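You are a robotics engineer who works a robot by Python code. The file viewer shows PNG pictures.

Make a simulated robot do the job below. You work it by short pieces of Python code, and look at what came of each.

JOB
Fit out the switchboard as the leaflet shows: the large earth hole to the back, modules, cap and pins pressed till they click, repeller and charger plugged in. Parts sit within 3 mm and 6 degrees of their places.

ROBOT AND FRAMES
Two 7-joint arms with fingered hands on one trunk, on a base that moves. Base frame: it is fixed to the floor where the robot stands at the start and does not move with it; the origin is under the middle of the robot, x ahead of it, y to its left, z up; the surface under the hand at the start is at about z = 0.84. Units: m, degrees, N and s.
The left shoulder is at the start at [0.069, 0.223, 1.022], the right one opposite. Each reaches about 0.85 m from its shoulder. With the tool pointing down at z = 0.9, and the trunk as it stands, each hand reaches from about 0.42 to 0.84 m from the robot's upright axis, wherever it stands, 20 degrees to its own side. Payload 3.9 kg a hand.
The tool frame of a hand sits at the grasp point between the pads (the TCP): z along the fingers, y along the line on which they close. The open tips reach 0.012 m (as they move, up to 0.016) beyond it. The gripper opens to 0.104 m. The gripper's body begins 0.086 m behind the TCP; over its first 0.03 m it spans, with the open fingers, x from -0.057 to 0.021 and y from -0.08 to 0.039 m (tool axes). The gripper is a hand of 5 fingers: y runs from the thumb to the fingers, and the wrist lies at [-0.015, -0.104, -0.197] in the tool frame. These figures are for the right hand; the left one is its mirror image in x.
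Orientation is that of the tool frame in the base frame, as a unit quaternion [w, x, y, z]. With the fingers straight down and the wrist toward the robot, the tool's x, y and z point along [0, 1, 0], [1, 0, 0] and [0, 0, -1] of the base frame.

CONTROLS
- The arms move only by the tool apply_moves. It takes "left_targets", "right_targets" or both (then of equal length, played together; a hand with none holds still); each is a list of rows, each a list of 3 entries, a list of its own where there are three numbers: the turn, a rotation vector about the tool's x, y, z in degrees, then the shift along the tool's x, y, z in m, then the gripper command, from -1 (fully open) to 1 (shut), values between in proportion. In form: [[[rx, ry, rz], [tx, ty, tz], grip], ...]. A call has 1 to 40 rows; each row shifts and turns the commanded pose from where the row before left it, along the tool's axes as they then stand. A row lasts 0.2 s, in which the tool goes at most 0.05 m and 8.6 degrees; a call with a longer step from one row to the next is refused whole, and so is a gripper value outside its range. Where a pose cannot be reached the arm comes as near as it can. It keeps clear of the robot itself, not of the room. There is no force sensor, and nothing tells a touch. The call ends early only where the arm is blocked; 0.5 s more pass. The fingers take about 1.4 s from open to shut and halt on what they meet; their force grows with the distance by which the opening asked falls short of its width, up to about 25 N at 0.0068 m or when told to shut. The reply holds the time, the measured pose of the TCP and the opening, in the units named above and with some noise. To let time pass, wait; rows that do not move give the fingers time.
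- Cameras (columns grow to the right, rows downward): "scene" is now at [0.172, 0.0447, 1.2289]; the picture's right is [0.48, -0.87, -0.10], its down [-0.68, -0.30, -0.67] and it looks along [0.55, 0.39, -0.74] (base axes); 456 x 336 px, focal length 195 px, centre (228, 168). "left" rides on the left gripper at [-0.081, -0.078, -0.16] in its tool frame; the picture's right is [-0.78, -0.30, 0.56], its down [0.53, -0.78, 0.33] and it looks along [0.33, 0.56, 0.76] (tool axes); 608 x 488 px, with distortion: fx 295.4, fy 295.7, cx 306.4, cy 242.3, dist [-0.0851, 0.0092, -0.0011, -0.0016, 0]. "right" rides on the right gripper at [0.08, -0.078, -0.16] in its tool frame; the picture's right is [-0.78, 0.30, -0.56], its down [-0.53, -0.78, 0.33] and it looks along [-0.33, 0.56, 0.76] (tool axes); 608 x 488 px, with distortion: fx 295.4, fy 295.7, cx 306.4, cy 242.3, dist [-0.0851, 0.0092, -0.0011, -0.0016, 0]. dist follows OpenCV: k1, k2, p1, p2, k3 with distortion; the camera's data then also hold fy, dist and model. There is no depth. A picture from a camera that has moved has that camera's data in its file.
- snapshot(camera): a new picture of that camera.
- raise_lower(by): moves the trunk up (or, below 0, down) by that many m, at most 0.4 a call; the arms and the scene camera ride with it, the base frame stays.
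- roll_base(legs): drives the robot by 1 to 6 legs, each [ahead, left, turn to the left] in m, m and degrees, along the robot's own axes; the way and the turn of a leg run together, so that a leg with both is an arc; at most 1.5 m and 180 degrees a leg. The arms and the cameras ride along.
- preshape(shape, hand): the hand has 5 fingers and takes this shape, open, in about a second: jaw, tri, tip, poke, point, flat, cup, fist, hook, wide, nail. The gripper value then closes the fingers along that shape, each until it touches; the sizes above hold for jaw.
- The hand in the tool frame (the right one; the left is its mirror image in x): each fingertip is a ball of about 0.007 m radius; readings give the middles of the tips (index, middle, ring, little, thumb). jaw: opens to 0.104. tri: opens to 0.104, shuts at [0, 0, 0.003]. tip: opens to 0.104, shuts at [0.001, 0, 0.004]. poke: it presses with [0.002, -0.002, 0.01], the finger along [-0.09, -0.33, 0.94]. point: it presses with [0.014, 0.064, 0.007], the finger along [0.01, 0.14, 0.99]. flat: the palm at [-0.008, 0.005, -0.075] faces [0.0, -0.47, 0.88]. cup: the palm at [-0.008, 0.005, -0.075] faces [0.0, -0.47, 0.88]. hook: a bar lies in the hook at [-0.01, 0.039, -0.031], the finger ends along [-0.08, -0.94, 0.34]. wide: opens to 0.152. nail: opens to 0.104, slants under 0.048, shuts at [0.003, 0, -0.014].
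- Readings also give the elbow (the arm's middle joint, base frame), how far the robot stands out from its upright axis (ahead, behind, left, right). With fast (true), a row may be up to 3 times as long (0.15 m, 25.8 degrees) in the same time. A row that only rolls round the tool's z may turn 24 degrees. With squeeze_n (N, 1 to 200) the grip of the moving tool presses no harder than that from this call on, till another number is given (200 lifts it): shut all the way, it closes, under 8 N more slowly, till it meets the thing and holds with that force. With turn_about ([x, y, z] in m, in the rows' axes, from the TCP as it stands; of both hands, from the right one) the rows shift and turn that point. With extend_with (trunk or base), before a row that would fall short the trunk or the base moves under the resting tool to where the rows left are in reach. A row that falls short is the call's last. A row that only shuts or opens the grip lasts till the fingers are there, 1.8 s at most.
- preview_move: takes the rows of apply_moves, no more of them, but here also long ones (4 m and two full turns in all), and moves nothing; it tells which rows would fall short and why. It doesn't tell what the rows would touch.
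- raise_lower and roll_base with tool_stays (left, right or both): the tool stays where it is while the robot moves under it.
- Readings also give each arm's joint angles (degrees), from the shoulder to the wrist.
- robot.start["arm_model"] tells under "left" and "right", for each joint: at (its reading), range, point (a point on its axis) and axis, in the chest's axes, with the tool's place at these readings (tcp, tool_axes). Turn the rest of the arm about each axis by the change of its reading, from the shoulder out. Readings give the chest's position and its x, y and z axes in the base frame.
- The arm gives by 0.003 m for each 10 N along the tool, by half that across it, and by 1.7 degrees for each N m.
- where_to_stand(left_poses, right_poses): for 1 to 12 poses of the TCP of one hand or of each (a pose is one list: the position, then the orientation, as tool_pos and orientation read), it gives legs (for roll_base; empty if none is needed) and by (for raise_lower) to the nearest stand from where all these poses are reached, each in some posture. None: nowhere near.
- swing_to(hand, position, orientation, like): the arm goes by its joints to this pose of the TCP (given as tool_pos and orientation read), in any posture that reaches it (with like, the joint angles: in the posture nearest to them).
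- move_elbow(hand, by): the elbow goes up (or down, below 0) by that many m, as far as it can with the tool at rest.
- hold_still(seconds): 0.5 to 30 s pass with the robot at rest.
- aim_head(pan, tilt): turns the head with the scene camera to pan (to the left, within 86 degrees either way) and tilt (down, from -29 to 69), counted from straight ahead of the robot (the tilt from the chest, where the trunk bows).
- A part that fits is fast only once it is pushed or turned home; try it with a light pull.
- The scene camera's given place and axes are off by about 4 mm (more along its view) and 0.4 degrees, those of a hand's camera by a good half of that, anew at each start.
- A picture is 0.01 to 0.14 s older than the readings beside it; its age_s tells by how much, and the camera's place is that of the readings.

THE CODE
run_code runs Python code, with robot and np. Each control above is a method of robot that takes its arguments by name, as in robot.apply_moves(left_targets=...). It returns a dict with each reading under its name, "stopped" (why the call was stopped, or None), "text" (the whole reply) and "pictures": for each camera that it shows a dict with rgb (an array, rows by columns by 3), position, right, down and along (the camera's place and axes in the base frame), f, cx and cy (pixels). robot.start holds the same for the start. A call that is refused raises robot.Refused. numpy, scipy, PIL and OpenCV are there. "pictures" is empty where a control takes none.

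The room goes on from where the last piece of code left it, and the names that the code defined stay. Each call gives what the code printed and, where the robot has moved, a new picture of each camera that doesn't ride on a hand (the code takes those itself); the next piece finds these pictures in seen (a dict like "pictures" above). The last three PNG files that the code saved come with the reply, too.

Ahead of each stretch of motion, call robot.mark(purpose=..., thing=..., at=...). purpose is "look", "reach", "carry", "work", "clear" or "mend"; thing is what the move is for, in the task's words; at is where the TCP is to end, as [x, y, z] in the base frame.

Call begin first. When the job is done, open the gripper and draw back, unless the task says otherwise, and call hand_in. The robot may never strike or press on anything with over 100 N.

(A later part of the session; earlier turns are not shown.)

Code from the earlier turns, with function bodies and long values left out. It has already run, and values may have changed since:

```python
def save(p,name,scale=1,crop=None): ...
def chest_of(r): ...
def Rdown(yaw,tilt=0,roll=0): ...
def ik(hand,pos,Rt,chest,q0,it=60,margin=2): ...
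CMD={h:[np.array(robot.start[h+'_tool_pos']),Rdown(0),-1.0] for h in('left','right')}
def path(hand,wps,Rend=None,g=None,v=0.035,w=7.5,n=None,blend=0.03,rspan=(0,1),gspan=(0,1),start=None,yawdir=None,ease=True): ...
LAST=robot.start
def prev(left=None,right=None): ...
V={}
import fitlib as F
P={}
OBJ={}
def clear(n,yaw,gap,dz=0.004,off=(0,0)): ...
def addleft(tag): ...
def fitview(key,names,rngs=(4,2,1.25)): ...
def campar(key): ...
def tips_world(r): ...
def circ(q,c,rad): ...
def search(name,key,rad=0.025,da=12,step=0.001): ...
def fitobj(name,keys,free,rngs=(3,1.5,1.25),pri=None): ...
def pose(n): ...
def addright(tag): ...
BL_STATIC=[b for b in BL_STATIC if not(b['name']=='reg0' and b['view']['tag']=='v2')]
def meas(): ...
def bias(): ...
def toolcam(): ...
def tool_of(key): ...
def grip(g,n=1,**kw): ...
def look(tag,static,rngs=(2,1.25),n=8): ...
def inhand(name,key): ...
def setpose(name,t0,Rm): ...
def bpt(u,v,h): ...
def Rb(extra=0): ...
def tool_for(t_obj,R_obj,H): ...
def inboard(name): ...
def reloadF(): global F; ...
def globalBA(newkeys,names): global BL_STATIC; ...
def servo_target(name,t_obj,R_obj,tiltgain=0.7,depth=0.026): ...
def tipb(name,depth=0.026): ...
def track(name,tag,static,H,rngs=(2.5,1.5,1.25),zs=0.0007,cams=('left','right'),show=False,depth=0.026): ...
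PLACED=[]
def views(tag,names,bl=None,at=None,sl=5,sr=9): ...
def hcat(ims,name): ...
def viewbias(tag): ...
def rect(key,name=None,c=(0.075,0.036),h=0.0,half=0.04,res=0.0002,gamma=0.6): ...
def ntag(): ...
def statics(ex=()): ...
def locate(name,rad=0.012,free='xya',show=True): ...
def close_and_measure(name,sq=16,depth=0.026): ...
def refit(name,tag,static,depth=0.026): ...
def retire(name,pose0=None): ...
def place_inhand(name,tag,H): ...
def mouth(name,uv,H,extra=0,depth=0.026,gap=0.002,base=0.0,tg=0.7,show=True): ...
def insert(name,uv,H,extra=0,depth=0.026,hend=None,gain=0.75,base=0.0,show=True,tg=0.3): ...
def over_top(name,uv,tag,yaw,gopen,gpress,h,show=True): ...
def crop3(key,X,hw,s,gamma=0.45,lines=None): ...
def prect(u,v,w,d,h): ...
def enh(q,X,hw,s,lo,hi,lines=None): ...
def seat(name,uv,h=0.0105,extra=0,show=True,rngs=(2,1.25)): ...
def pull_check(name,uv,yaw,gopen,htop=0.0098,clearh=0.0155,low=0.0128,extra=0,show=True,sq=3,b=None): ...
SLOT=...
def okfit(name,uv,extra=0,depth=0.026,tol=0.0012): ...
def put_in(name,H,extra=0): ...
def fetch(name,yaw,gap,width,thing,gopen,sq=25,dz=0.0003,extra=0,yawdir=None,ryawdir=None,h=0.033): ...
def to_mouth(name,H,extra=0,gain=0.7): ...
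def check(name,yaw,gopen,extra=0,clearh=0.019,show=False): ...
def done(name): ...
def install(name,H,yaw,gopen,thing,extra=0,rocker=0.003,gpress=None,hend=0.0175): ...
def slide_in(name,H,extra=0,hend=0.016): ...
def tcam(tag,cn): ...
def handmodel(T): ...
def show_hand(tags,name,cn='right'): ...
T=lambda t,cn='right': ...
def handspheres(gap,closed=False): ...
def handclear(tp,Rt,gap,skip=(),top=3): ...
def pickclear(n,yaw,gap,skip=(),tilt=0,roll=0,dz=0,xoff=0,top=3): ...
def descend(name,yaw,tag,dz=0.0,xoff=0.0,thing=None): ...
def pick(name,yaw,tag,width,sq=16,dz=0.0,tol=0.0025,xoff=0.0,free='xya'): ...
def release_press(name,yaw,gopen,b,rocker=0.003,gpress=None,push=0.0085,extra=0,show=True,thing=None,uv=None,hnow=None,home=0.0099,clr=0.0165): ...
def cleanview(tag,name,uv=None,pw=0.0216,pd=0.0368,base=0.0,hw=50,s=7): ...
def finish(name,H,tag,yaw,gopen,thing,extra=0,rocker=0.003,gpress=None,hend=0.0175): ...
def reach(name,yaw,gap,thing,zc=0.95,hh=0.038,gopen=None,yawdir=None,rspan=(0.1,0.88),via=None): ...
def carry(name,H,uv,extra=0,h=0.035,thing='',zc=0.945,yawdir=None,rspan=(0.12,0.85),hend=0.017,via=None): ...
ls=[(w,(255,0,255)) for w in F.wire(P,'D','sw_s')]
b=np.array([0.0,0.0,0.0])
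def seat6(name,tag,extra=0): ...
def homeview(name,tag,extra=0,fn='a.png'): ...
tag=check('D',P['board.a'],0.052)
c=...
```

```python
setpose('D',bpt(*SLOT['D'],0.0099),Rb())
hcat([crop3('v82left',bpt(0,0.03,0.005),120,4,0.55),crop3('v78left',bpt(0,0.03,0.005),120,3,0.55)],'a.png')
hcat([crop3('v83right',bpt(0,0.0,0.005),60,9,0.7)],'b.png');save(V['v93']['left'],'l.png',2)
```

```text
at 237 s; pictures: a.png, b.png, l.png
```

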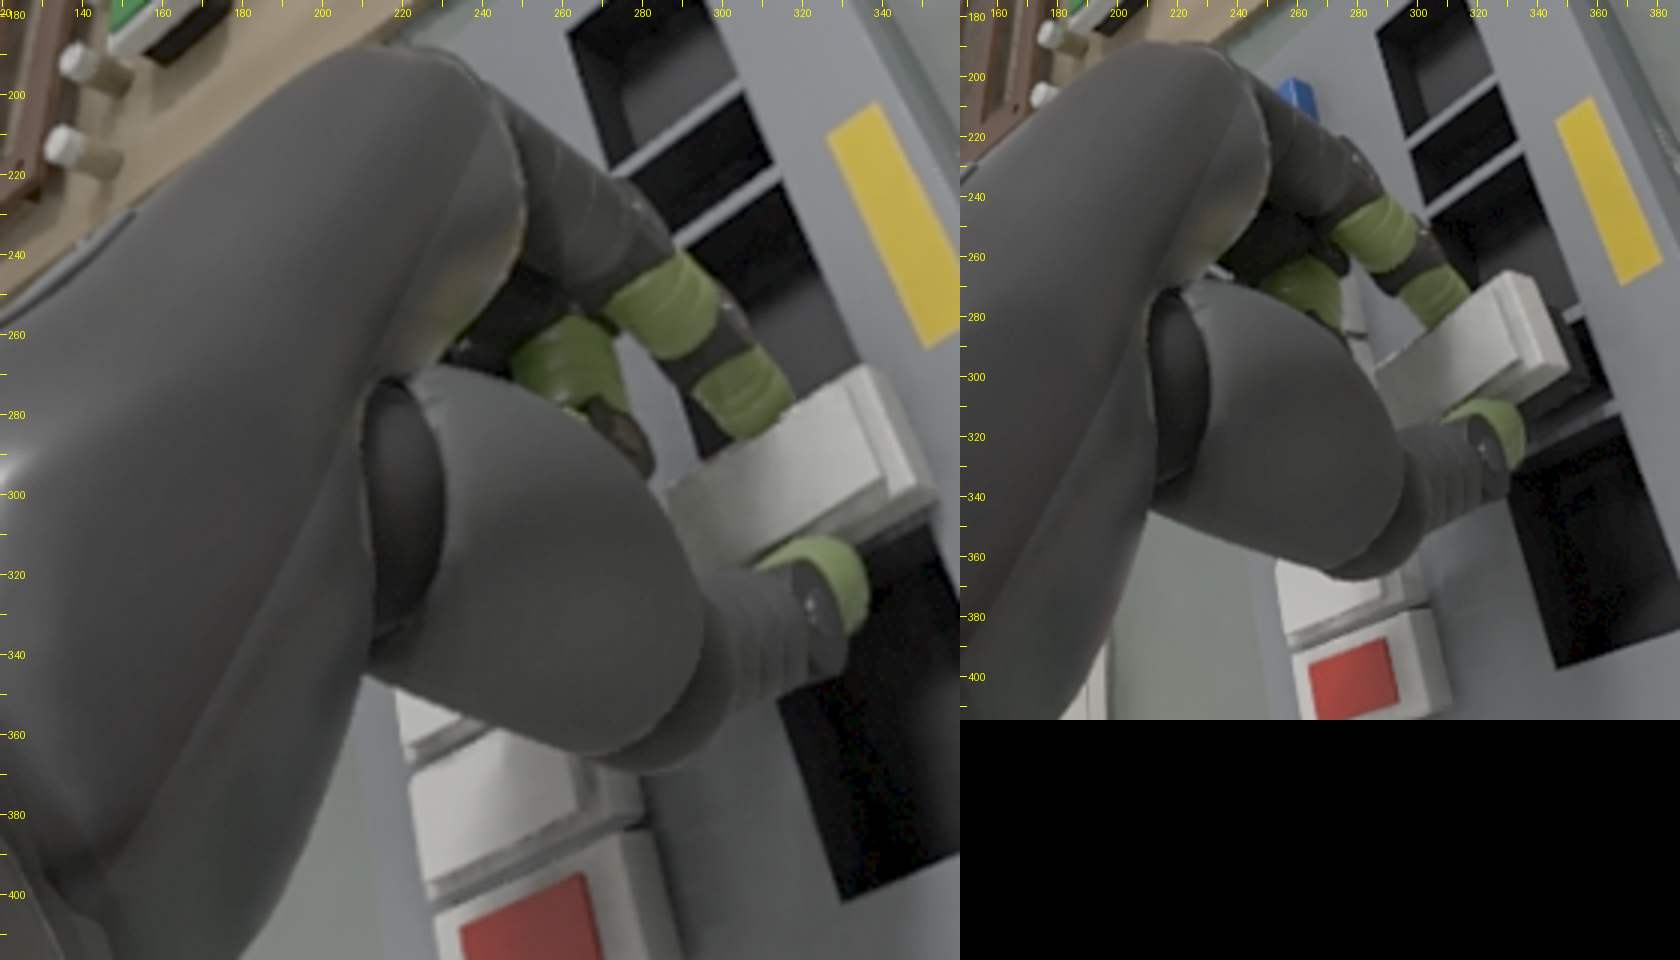

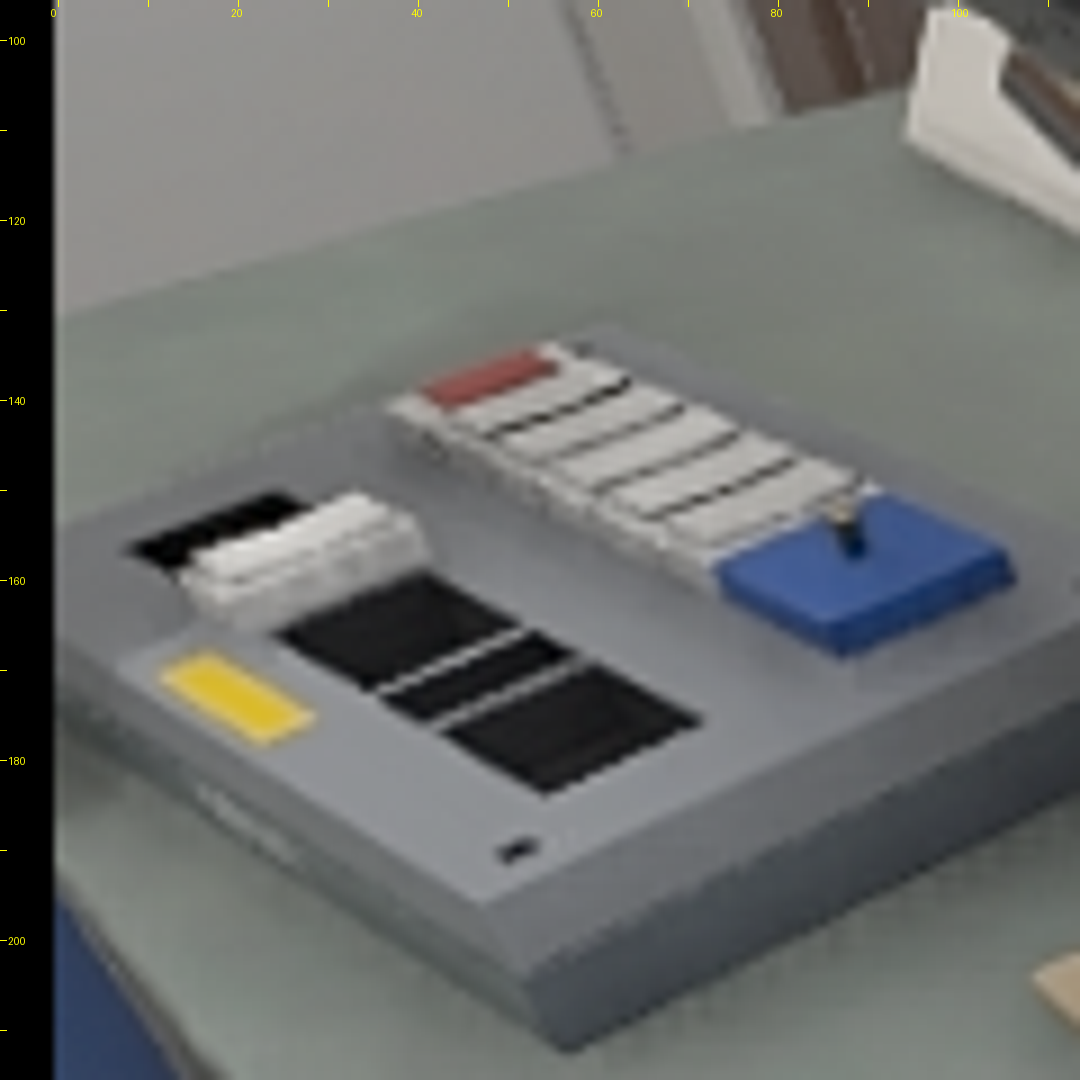

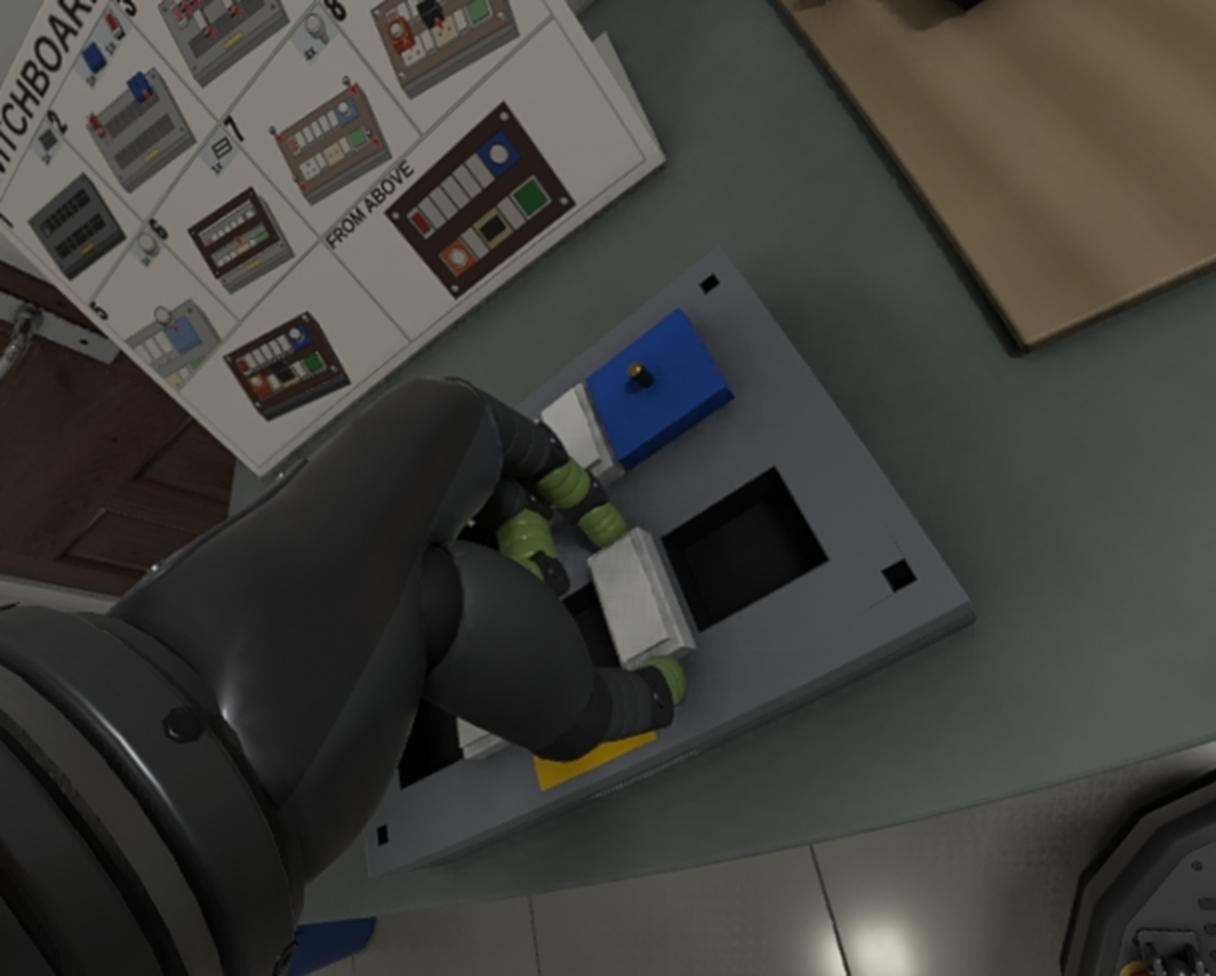

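```python
P['s3.a']-=360
for b_ in BL_STATIC:b_.pop('used',None)
c=F.frame(P,'s3','s3')[0];p0=CMD['left'][0]
pl=path('left',[[p0[0],p0[1],0.95],[c[0],c[1],0.95],c+[0,0,0.038]],Rdown(P['s3.a']),rspan=(0.1,0.88),blend=0.04,v=0.04,yawdir=-1);print(len(pl));r=prev(pl+[(c,Rdown(P['s3.a']),0)])
assert 'every row is in reach' in r['text']
r=reach('s3',P['s3.a'],0.055,'three-pin socket module',gopen=0.052,yawdir=-1);tag=locate('s3');print(pickclear('s3',P['s3.a'],0.055))
```

```text
32
every row is in reach
left fingertips at the last pose, as now bent (base frame): [[0.482, 0.074, 0.869], [0.513, 0.079, 0.923], [0.524, 0.067, 0.931], [0.53, 0.058, 0.937], [0.533, 0.1, 0.869]]
left t 245.3 pos [0.5046, 0.0855, 0.9136] err mm [-1.5 -0.5  2.2] ypr [-153.18   -0.12   -0.2 ] gap 0.0549 q [111.0, 20.8, -88.5, 66.0, 132.6, -106.7, -99.4]
v94 tool by view [0.5056 0.0872 0.9123] [-153.08   -0.18   -0.29] minus reading mm [ 1.   1.7 -1.3]
  search (np.float64(0.8530948492189078), array([0., 0., 0.]), np.float64(0.0))
  s3 [   0.5072    0.0875    0.8734 -153.4526    0.        0.    ] moved [0.6 1.3 0. ] ({'x': 0.07, 'y': 0.06, 'a': 0.25}, 291, 0.37) tips in part [[-0.2, 35.6, 35.2], [0.6, -34.1, 36.1]]
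[(33.2, 's2', 'ring'), (68.8, 'rep', 'lit'), (80.4, 'grn', 'th')]
at 245 s; pictures: scene, v_v94.png
```

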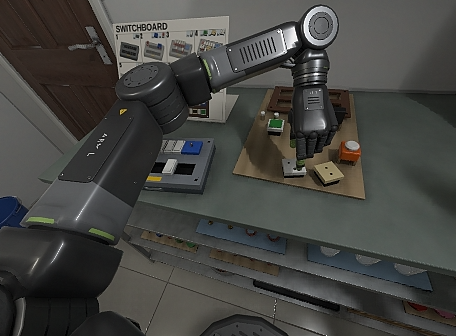

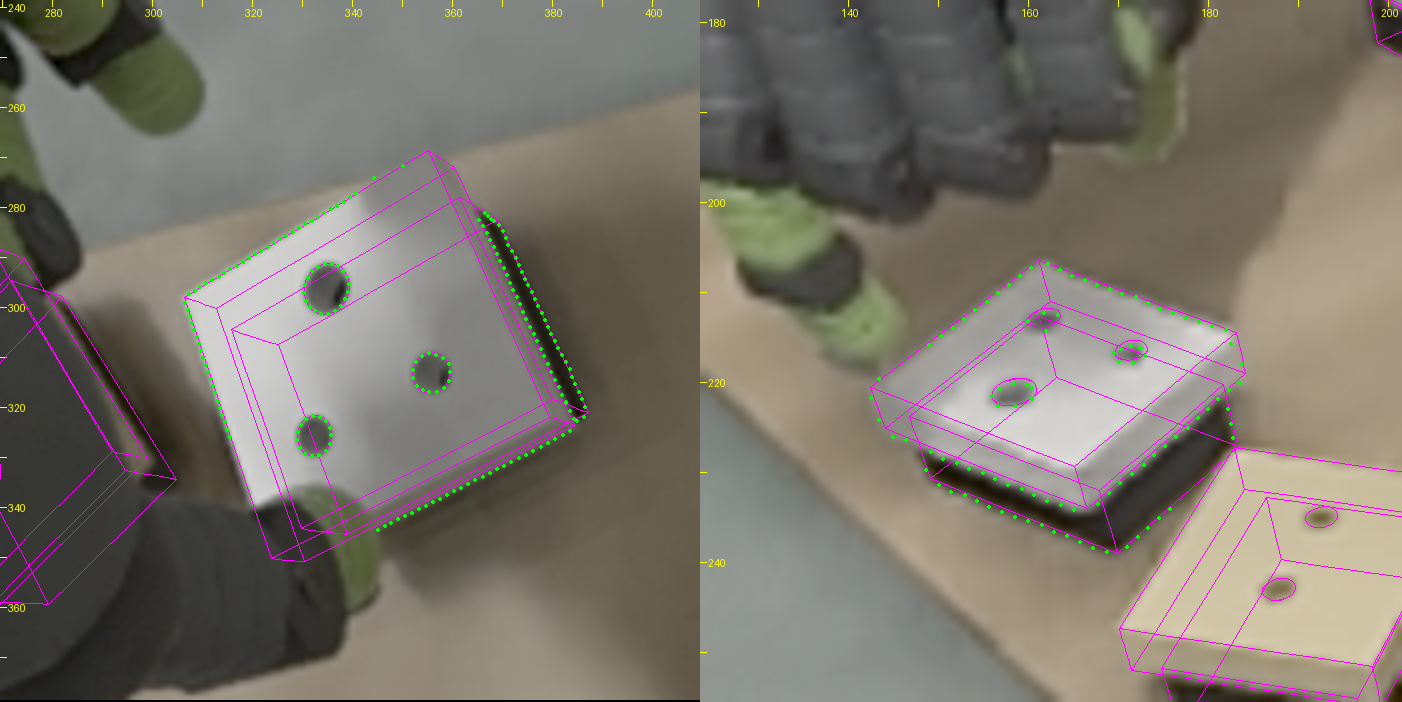

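```python
H=pick('s3',P['s3.a'],tag,0.045)
carry('s3',H,SLOT['s3'],thing='three-pin socket module',h=0.033,yawdir=1,rspan=(0.1,0.88));tag=ntag();H=track('s3',tag,['board']+PLACED,H,show=True)
```

```text
left t 246.6 pos [0.5065, 0.0864, 0.8714] err mm [-0.5  0.  -1.3] ypr [-153.18   -0.12   -0.2 ] gap 0.0549 q [108.7, 21.5, -91.0, 67.4, 131.2, -103.2, -101.7]
v95 tool by view [0.508  0.0879 0.8715] [-153.07   -0.18   -0.2 ] minus reading mm [1.5 1.5 0.1]
  search (np.float64(0.7451054722851251), array([0., 0., 0.]), np.float64(0.0))
  s3 [   0.5078    0.0875    0.8734 -153.3613    0.        0.    ] moved [0.6 0.  0.1] ({'x': 0.1, 'y': 0.07, 'a': 0.28}, 197, 0.42) tips in part [[-0.3, 33.7, -5.7], [0.4, -36.0, -4.8]]
  part from pinch [ 0.3  1.  -1.9]
left t 248.2 pos [0.5066, 0.0864, 0.8713] err mm [-0.4  0.  -1.4] ypr [-153.18   -0.12   -0.2 ] gap 0.0382 q [108.7, 21.5, -91.0, 67.4, 131.2, -103.3, -101.7]
  tips [0.0004, 0.0258, 0.0035] [-0.0004, -0.0279, 0.0019]
v96 tool by view [0.5084 0.088  0.8713] [-153.07   -0.16   -0.21] minus reading mm [ 1.8  1.6 -0. ]
  inhand [ 0.2 -0.4 -2.1] rel yaw 0.42 ({'x': 0.11, 'y': 0.08, 'a': 0.3}, 124, 0.29)
left t 255.9 pos [0.335, 0.4631, 0.9083] err mm [-0.7  0.2 -0.8] ypr [19.79  0.09 -0.07] gap 0.0378 q [131.1, 112.3, -91.0, 133.9, 76.1, -87.9, 38.7]
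v97 tool by view [0.3351 0.4628 0.909 ] [19.92 -0.07 -0.12] minus reading mm [ 0.1 -0.3  0.7]
  s3 top [-75.8  -36.37  31.01] ang [-0.31  0.53 -0.01] tip [-75.79 -36.13   5.01] inhand [ 0.8 -0.5 -1.4] fit ({'x': 0.16, 'y': 0.21, 'z': 0.37, 'a': 0.26, 'ru': 0.5, 'rv': 0.4}, 155, 0.14)
at 256 s; pictures: scene, v_v97.png
```

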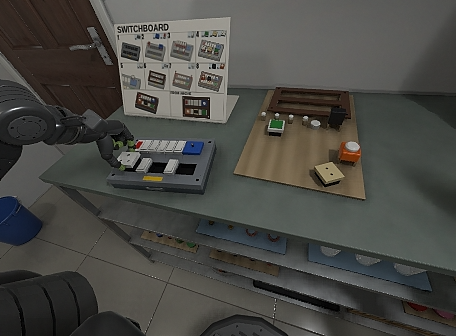

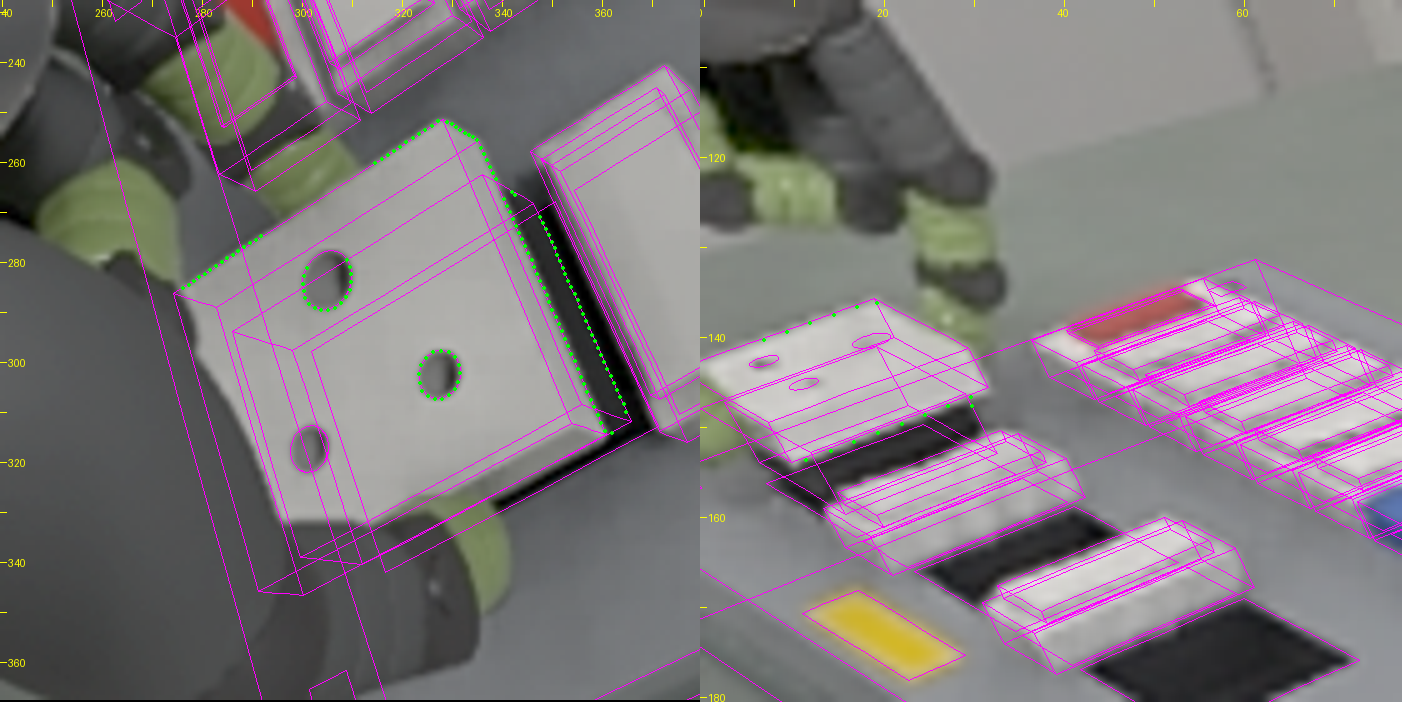

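```python
H,tag=to_mouth('s3',H);b=viewbias(tag);b[2]=min(b[2],0.0012);H,tag=slide_in('s3',H,hend=0.0165)
tag=release_press('s3',P['board.a'],0.052,b,rocker=0.0,gpress=0.018,thing='three-pin socket module',show=False,push=0.009)
seat6('s3',tag);homeview('s3',tag)
```

```text
left t 256.7 pos [0.3369, 0.4622, 0.906] err mm [ 0.9 -0.2 -0.1] ypr [20.27  0.03 -0.16] gap 0.0377 q [130.6, 112.2, -91.6, 134.1, 75.3, -87.4, 39.6]
v98 tool by view [0.3368 0.462  0.9052] [20.36 -0.04 -0.17] minus reading mm [-0.1 -0.2 -0.8]
  s3 top [-75.45 -34.98  27.45] ang [-2.78  0.77  0.48] tip [-75.66 -34.63   1.45] inhand [ 1.7 -0.4 -1.6] fit ({'x': 0.13, 'y': 0.19, 'z': 0.34, 'a': 0.27, 'ru': 0.54, 'rv': 0.55}, 147, 0.27)
left t 257.5 pos [0.3356, 0.4611, 0.9045] err mm [ 0.1 -0.7 -1.4] ypr [22.84  0.6  -0.13] gap 0.0378 q [130.2, 111.6, -91.2, 134.4, 74.7, -88.8, 42.6]
v99 tool by view [0.3353 0.4622 0.9051] [22.95  0.57 -0.24] minus reading mm [-0.3  1.1  0.6]
  s3 top [-76.07 -36.07  27.04] ang [ 0.66 -0.13  0.27] tip [-76.2  -36.13   1.04] inhand [ 1.6 -0.1 -1.3] fit ({'x': 0.14, 'y': 0.2, 'z': 0.35, 'a': 0.27, 'ru': 0.52, 'rv': 0.54}, 127, 0.14)
left t 259.0 pos [0.3357, 0.4605, 0.8958] err mm [ 0.1 -0.9  0.5] ypr [22.27  0.7  -0.19] gap 0.0379 q [129.3, 112.5, -92.4, 135.0, 73.7, -86.8, 42.3]
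v100 tool by view [0.3357 0.4604 0.8963] [22.29  0.55 -0.25] minus reading mm [ 0.  -0.1  0.5]
  s3 top [-72.26 -36.11  18.87] ang [-1.22  0.12  5.48] tip [-74.75 -36.06  -7.01] inhand [-0.4 -0.  -2. ] fit ({'x': 0.14, 'y': 0.3, 'z': 0.45, 'a': 0.42, 'ru': 0.6, 'rv': 0.78}, 95, 0.36)
left t 264.0 pos [0.3353, 0.4608, 0.9021] err mm [-0.7 -1.8  9.6] ypr [20.2  -0.54 -0.18] gap 0.0207 q [129.2, 113.0, -90.9, 134.3, 75.2, -85.8, 39.2]
  tips [0.0003, 0.0167, 0.0036] [0.0009, -0.0176, 0.0018]
v101 tool by view [0.3351 0.4615 0.9021] [20.19 -0.54 -0.24] minus reading mm [-0.2  0.7 -0. ]
  seat s3 [-74.57 -36.41  11.15] [-0.16 -0.    0.  ] ({'x': 0.15, 'y': 0.31, 'z': 0.5, 'a': 0.3}, 103, 0.19) TCP over board 22.7
  6dof [-74.58 -36.43  11.13] [-0.28  0.22 -0.43] ({'x': 0.17, 'y': 0.38, 'z': 0.68, 'a': 0.35, 'ru': 0.86, 'rv': 0.63}, 104, 0.18)
at 264 s; pictures: scene, a.png
```

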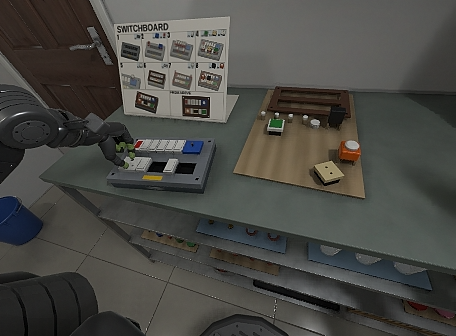

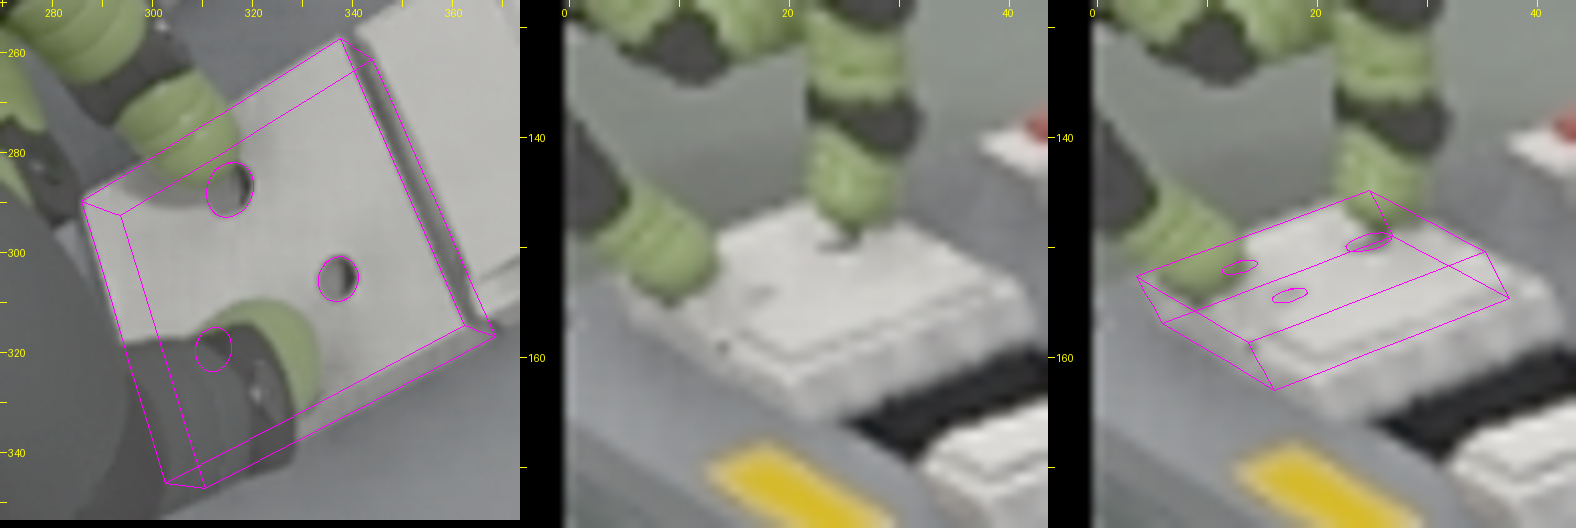

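```python
def check(name,yaw,gopen,extra=0,clearh=0.019):
    tag=pull_check(name,SLOT[name],yaw,gopen,clearh=clearh,low=0.0115,b=np.array([0.0,0.0,0.0005]),extra=extra,show=False)
    seat6(name,tag);homeview(name,tag,extra);return tag
tag=check('s3',P['board.a'],0.052,clearh=0.016)
```

```text
left t 267.4 pos [0.3356, 0.4624, 0.893] err mm [ 0.  -0.5 -2.4] ypr [20.11 -0.04 -0.25] gap 0.0419 q [129.8, 113.6, -92.6, 134.9, 74.3, -85.4, 39.2]
  tips [-0.0001, 0.0282, 0.0038] [-0.0001, -0.0298, 0.0032]
v102 tool by view [0.3351 0.4622 0.8935] [20.19 -0.02 -0.21] minus reading mm [-0.5 -0.2  0.5]
  seat s3 [-74.85 -36.1   10.68] [-0.2 -0.   0. ] ({'x': 0.17, 'y': 0.31, 'z': 0.47, 'a': 0.29}, 102, 0.19) TCP over board 14.0
  6dof [-74.88 -36.09  10.59] [-0.38  0.39 -0.39] ({'x': 0.18, 'y': 0.37, 'z': 0.6, 'a': 0.39, 'ru': 0.66, 'rv': 0.79}, 103, 0.18)
at 267 s; pictures: scene, a.png
```

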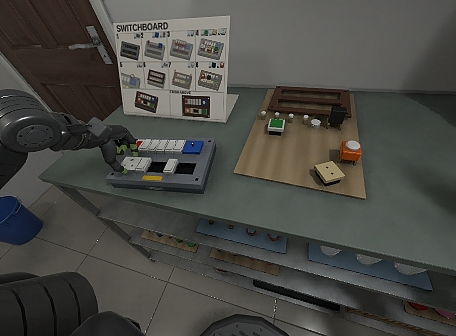

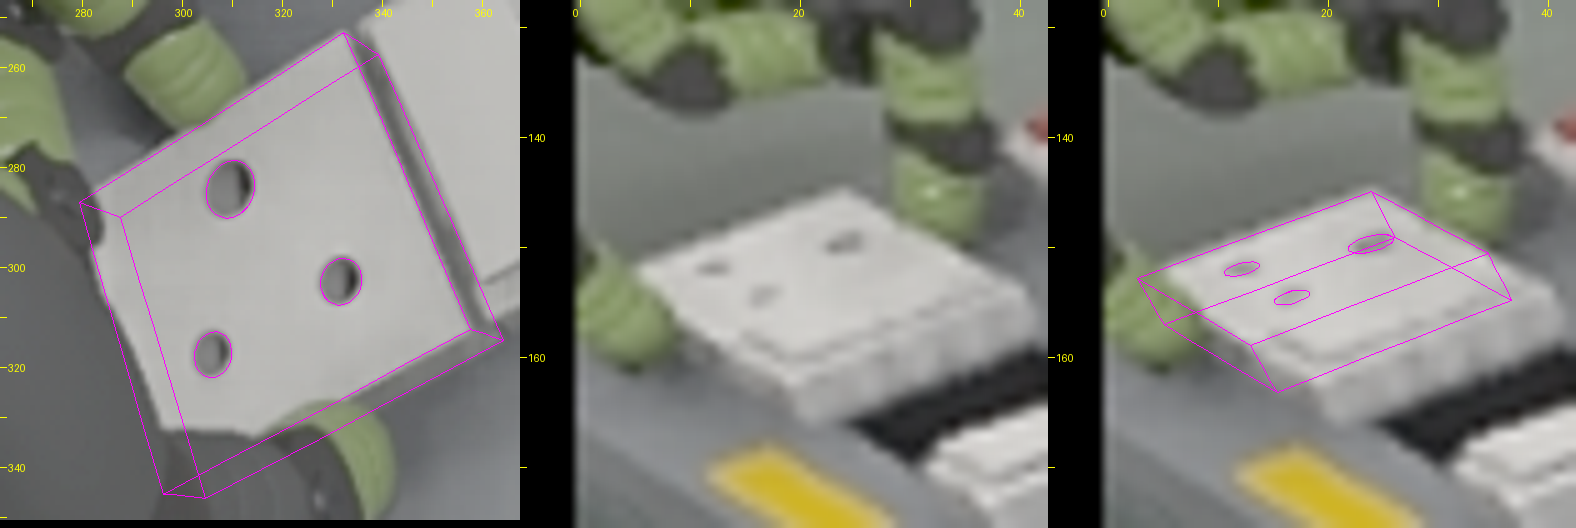

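```python
done('s3');print(pickclear('s2',P['s2.a'],0.055))
H,tag=fetch('s2',P['s2.a'],0.055,0.045,'two-pin socket module',0.052,sq=16)
H,tag=to_mouth('s2',H);cleanview(tag,'s2',pw=0.0467,hw=58,s=6)
```

```text
[(17.5, 'rep', 'mid'), (133.5, 'grn', 'lit'), (137.7, 'chg', 'lit')]
left t 272.9 pos [0.5209, 0.0118, 0.9122] err mm [-0.   0.1  0.8] ypr [-47.44  -0.11  -0.04] gap 0.0542 q [117.4, 32.3, -91.8, 104.6, 86.7, -59.5, 29.3]
v103 tool by view [0.5202 0.0116 0.9114] [-47.53  -0.08  -0.08] minus reading mm [-0.7 -0.2 -0.8]
  s2 [  0.5201   0.0125   0.8734 -47.6076   0.       0.    ] moved [-0.4  0.4 -0.1] ({'x': 0.06, 'y': 0.06, 'a': 0.25}, 264, 0.25) tips in part [[-0.1, 34.8, 33.9], [0.5, -34.6, 33.8]]
  clear [(np.float64(26.6), 'rep'), (np.float64(81.9), 'rep')]
left t 274.2 pos [0.5207, 0.0128, 0.8738] err mm [-0.3  0.7  0.1] ypr [-47.44  -0.11  -0.04] gap 0.0542 q [112.9, 32.7, -94.5, 105.8, 81.2, -55.8, 30.9]
v104 tool by view [0.5212 0.0137 0.8728] [-47.48  -0.07  -0.01] minus reading mm [ 0.5  0.9 -1. ]
  s2 [  0.5201   0.0131   0.8734 -47.601    0.       0.    ] moved [0.  0.6 0. ] ({'x': 0.07, 'y': 0.07, 'a': 0.24}, 222, 0.31) tips in part [[-1.9, 34.3, -4.6], [-1.3, -35.1, -4.7]]
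  part from pinch [-1.2  0.3 -0.8]
left t 275.4 pos [0.5209, 0.0126, 0.8738] err mm [-0.1  0.5  0.1] ypr [-47.55   0.     0.  ] gap 0.0405 q [112.9, 32.7, -94.5, 105.7, 81.2, -55.8, 30.9]
  tips [-0.0013, 0.0262, 0.004] [0.0003, -0.0279, 0.0031]
v105 tool by view [0.5214 0.0134 0.873 ] [-47.51  -0.08   0.  ] minus reading mm [ 0.5  0.8 -0.8]
  inhand [-1.1 -0.5 -0.4] rel yaw -0.14 ({'x': 0.08, 'y': 0.08, 'a': 0.26}, 133, 0.22)
left t 279.5 pos [0.3585, 0.3915, 0.9096] err mm [-2.4 -2.2 -1.2] ypr [20.2   0.07  0.09] gap 0.0381 q [129.1, 100.2, -90.4, 140.4, 75.1, -91.2, 57.3]
v106 tool by view [0.3588 0.3925 0.9095] [20.28  0.03  0.05] minus reading mm [ 0.3  1.  -0.1]
  s2 top [  0.22 -37.72  30.22] ang [0.15 0.58 0.22] tip [  0.12 -37.46   4.22] inhand [-1.1 -0.2 -0.1] fit ({'x': 0.15, 'y': 0.19, 'z': 0.34, 'a': 0.3, 'ru': 0.55, 'rv': 0.5}, 131, 0.15)
left t 280.2 pos [0.3612, 0.3924, 0.908] err mm [-0.8 -1.8 -0.6] ypr [20.2   0.07  0.09] gap 0.0381 q [128.8, 100.3, -90.7, 140.1, 74.7, -90.7, 57.1]
v107 tool by view [0.3608 0.3927 0.9078] [20.22  0.02  0.08] minus reading mm [-0.4  0.3 -0.2]
  s2 top [  0.66 -35.85  28.49] ang [0.08 0.83 0.25] tip [  0.54 -35.47   2.5 ] inhand [-1.1 -0.2 -0.1] fit ({'x': 0.11, 'y': 0.17, 'z': 0.32, 'a': 0.27, 'ru': 0.53, 'rv': 0.52}, 146, 0.17)
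at 280 s; pictures: scene, v_v106.png, a.png
```

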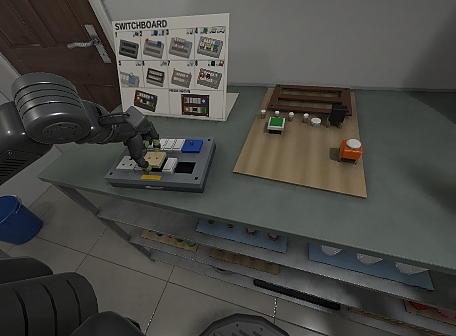

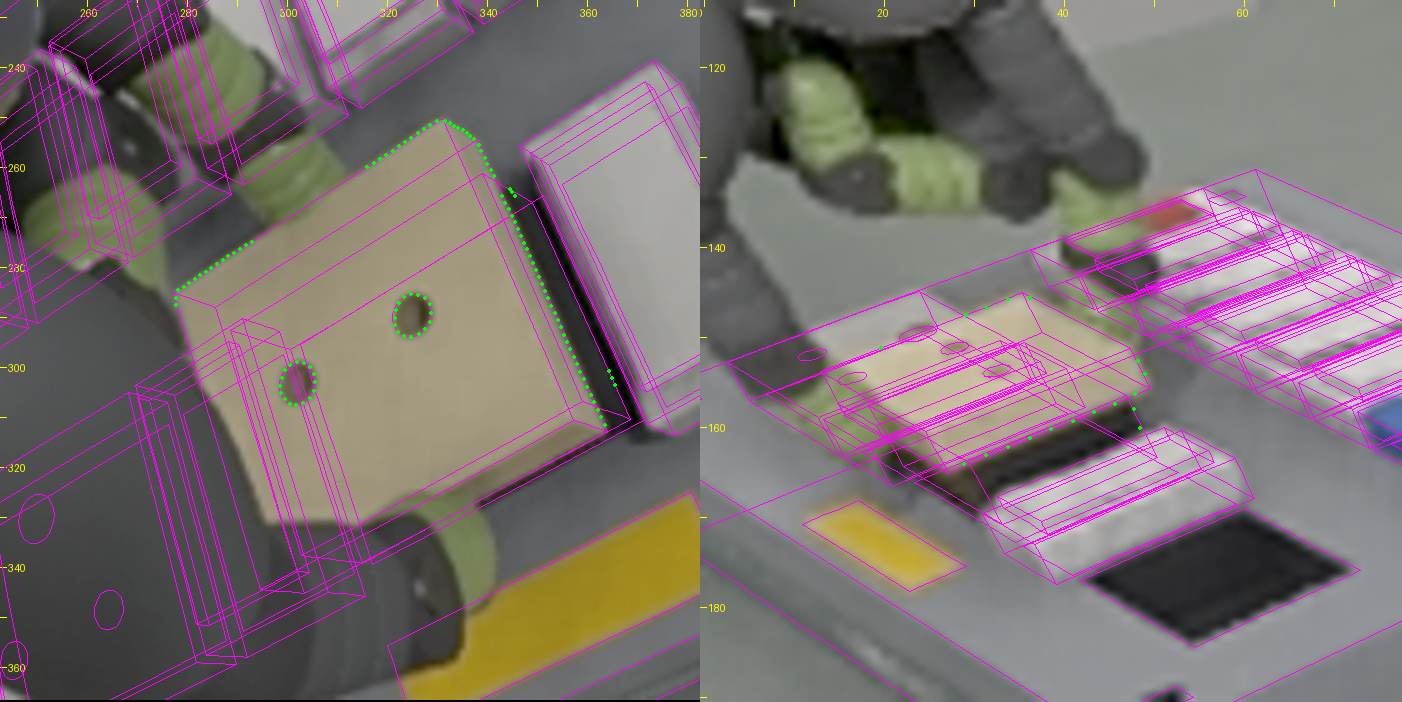

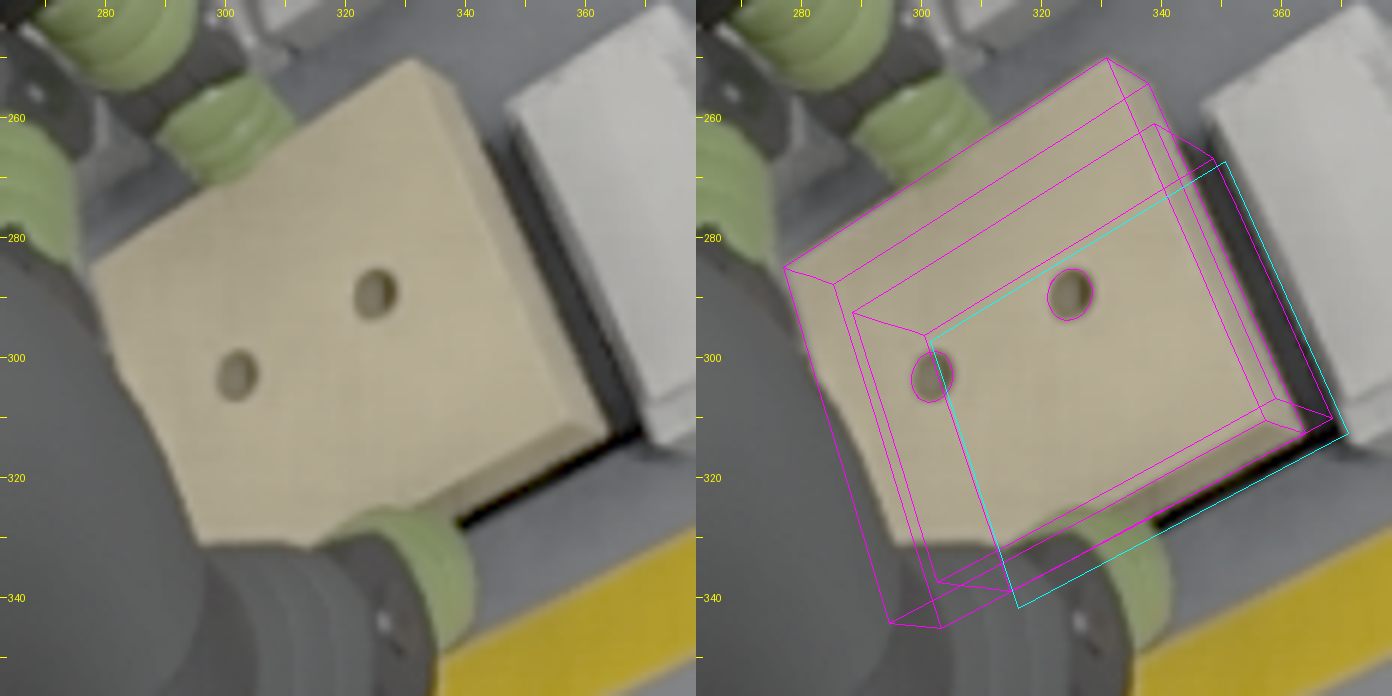

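```python
b=viewbias(tag);b[2]=np.clip(b[2],-0.0005,0.0012);H,tag=slide_in('s2',H,hend=0.0165)
tag=release_press('s2',P['board.a'],0.052,b,rocker=0.0,gpress=0.016,thing='two-pin socket module',show=False,push=0.009)
seat6('s2',tag);homeview('s2',tag,fn='b.png');assert inboard('s2')[0][2]<0.0113
tag=check('s2',P['board.a'],0.052,clearh=0.016)
```

```text
left t 281.3 pos [0.3602, 0.3938, 0.8956] err mm [-1.6 -0.5 -1. ] ypr [20.2   0.07  0.09] gap 0.0379 q [127.3, 101.3, -91.9, 140.9, 72.7, -88.8, 57.4]
v108 tool by view [0.3605 0.3935 0.8967] [20.27  0.08  0.01] minus reading mm [ 0.3 -0.3  1.1]
  s2 top [ -0.36 -35.69  16.95] ang [0.13 0.74 0.13] tip [ -0.42 -35.35  -9.04] inhand [-0.9 -0.1  0.3] fit ({'x': 0.14, 'y': 0.21, 'z': 0.41, 'a': 0.28, 'ru': 0.57, 'rv': 0.56}, 133, 0.13)
left t 286.1 pos [0.36, 0.393, 0.9018] err mm [-2.6 -0.9  9.5] ypr [20.27 -0.54 -0.18] gap 0.0144 q [128.3, 101.0, -92.1, 140.4, 73.0, -88.9, 57.2]
  tips [0.0007, 0.0146, 0.0031] [-0.0001, -0.0146, 0.0032]
v109 tool by view [0.3613 0.3927 0.9023] [20.27 -0.58 -0.26] minus reading mm [ 1.3 -0.3  0.5]
  seat s2 [ -0.02 -36.04  10.1 ] [-0.12 -0.    0.  ] ({'x': 0.18, 'y': 0.36, 'z': 0.6, 'a': 0.38}, 93, 0.25) TCP over board 22.9
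  6dof [ -0.34 -36.02   9.75] [1.39 1.19 2.98] ({'x': 0.18, 'y': 0.36, 'z': 0.7, 'a': 0.47, 'ru': 1.09, 'rv': 0.83}, 95, 0.28)
left t 289.2 pos [0.361, 0.392, 0.8929] err mm [-0.1 -0.4 -2.5] ypr [20.2   0.09 -0.07] gap 0.0413 q [126.8, 101.3, -92.1, 141.2, 72.3, -88.4, 57.8]
  tips [-0.0002, 0.0273, 0.0041] [-0.0006, -0.0294, 0.0031]
v110 tool by view [0.3605 0.3923 0.8933] [20.28  0.08 -0.01] minus reading mm [-0.5  0.3  0.4]
  seat s2 [  0.69 -36.78  11.36] [ 0.05 -0.    0.  ] ({'x': 0.24, 'y': 0.43, 'z': 0.64, 'a': 0.35}, 74, 0.24) TCP over board 13.8
  6dof [  0.25 -36.39  10.42] [0.44 0.86 0.75] ({'x': 0.29, 'y': 0.58, 'z': 0.96, 'a': 0.74, 'ru': 0.95, 'rv': 1.27}, 74, 0.21)
at 289 s; pictures: scene, b.png, a.png
```

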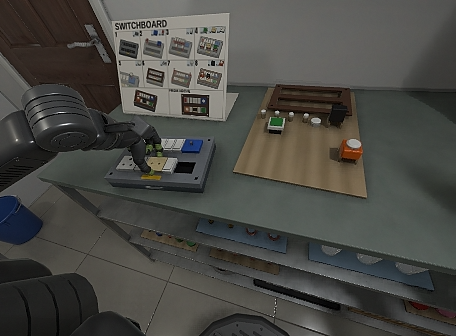

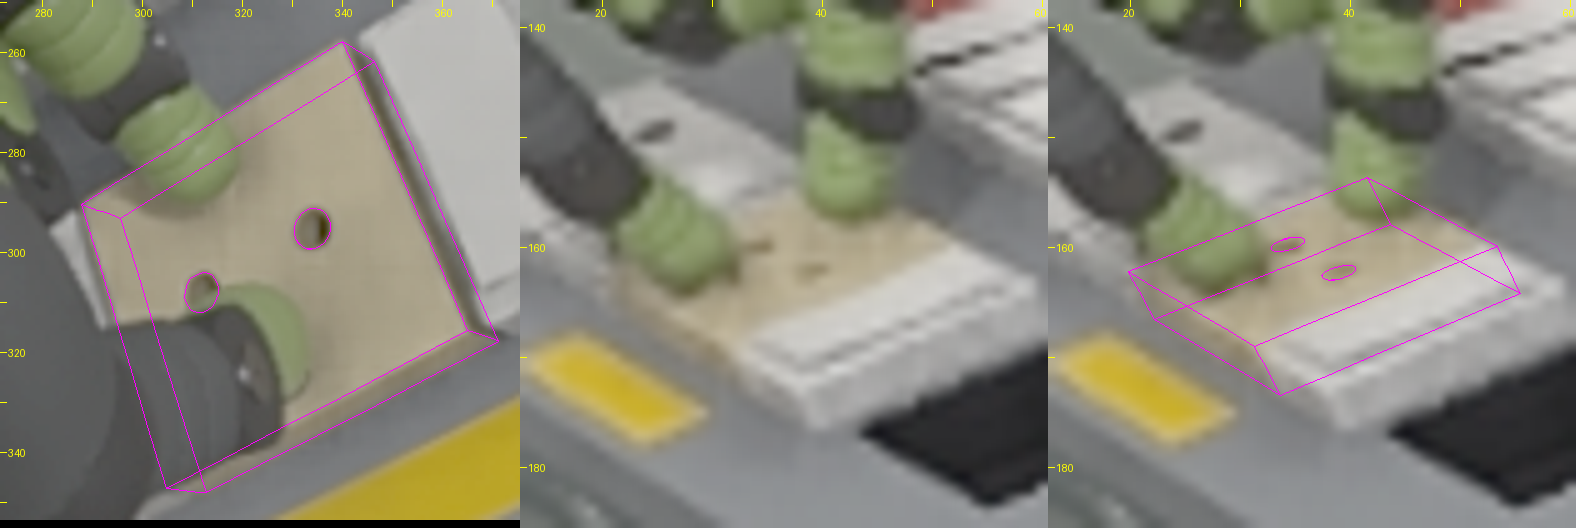

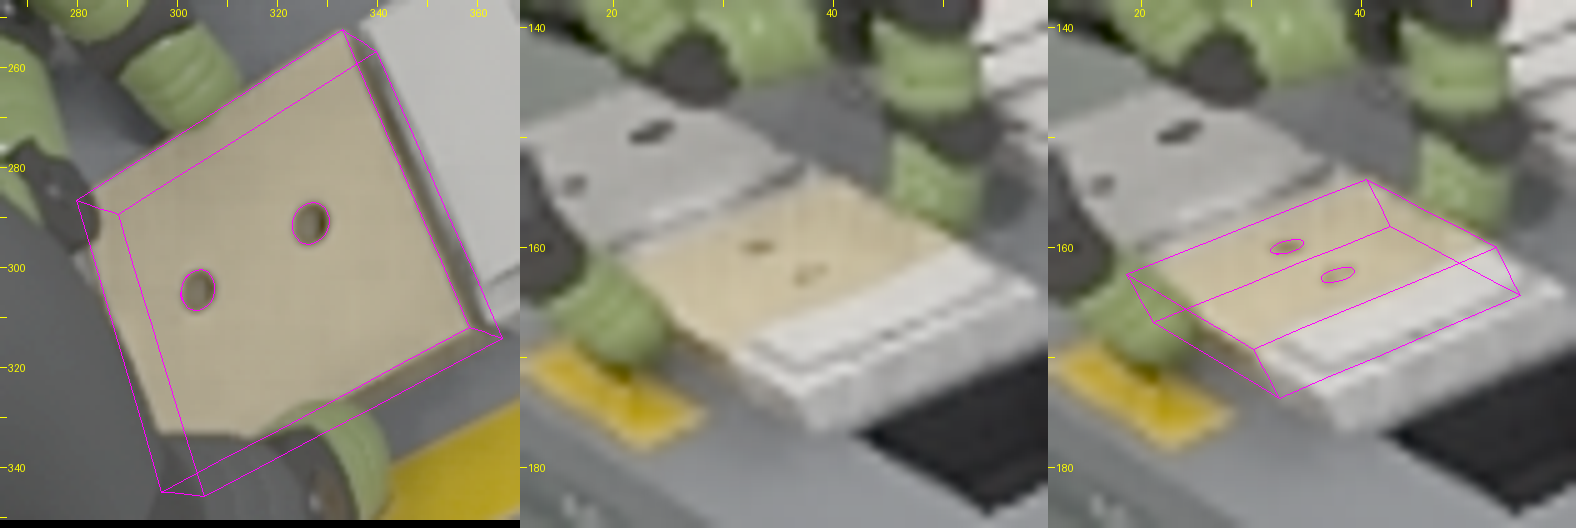

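```python
setpose('s2',bpt(*SLOT['s2'],0.0099),Rb());PLACED.append('s2')
ch=chest_of(LAST);q0=LAST['left_joint angles']
for y,ro in((20,0),(20,-10),(-160,0)):
    q=np.array(q0,float)
    for yy in np.linspace(20,y,12):q,e,_=ik('left',bpt(*SLOT['grn'],0.015),Rdown(yy,0,ro),ch,q,margin=0)
    print(y,ro,np.round(q),round(e,4),handclear(bpt(*SLOT['grn'],0.012),Rdown(y,0,ro),0.052,skip=('grn',)))
c=F.frame(P,'grn','grn')[0];p0=CMD['left'][0];e=bpt(*SLOT['grn'],0.065)
pl=path('left',[[p0[0],p0[1],0.95],[c[0],c[1],0.95],c],Rdown(P['grn.a']),rspan=(0.1,0.8),v=0.05,w=8.5,ease=False);pl+=path('left',[c+[0,0,0.07],e,e-[0,0,0.054]],Rdown(-160),start=list(pl[-1]),rspan=(0.1,0.8),v=0.05,w=8.5,ease=False);print(len(pl));prev(pl);
```

```text
20 0 [126.  85. -94. 143.  70. -91.  76.] 0.0 [(0.5, 'board', 'th'), (7.9, 'reg', 'idx'), (20.1, 'D', 'th')]
20 -10 [126.  93. -95. 143.  73. -81.  74.] 0.0002 [(0.5, 'board', 'th'), (7.9, 'reg', 'idx'), (20.6, 'D', 'th')]
-160 0 [ 119.   62.  -98.   98.  131. -114. -116.] 0.0 [(0.5, 'board', 'th'), (3.9, 'reg', 'th'), (19.3, 'F', 'th')]
31
every row is in reach
left fingertips at the last pose, as now bent (base frame): [[0.36, 0.312, 0.885], [0.391, 0.314, 0.939], [0.401, 0.3, 0.948], [0.405, 0.29, 0.954], [0.413, 0.331, 0.886]]
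at 289 s; pictures: scene
```

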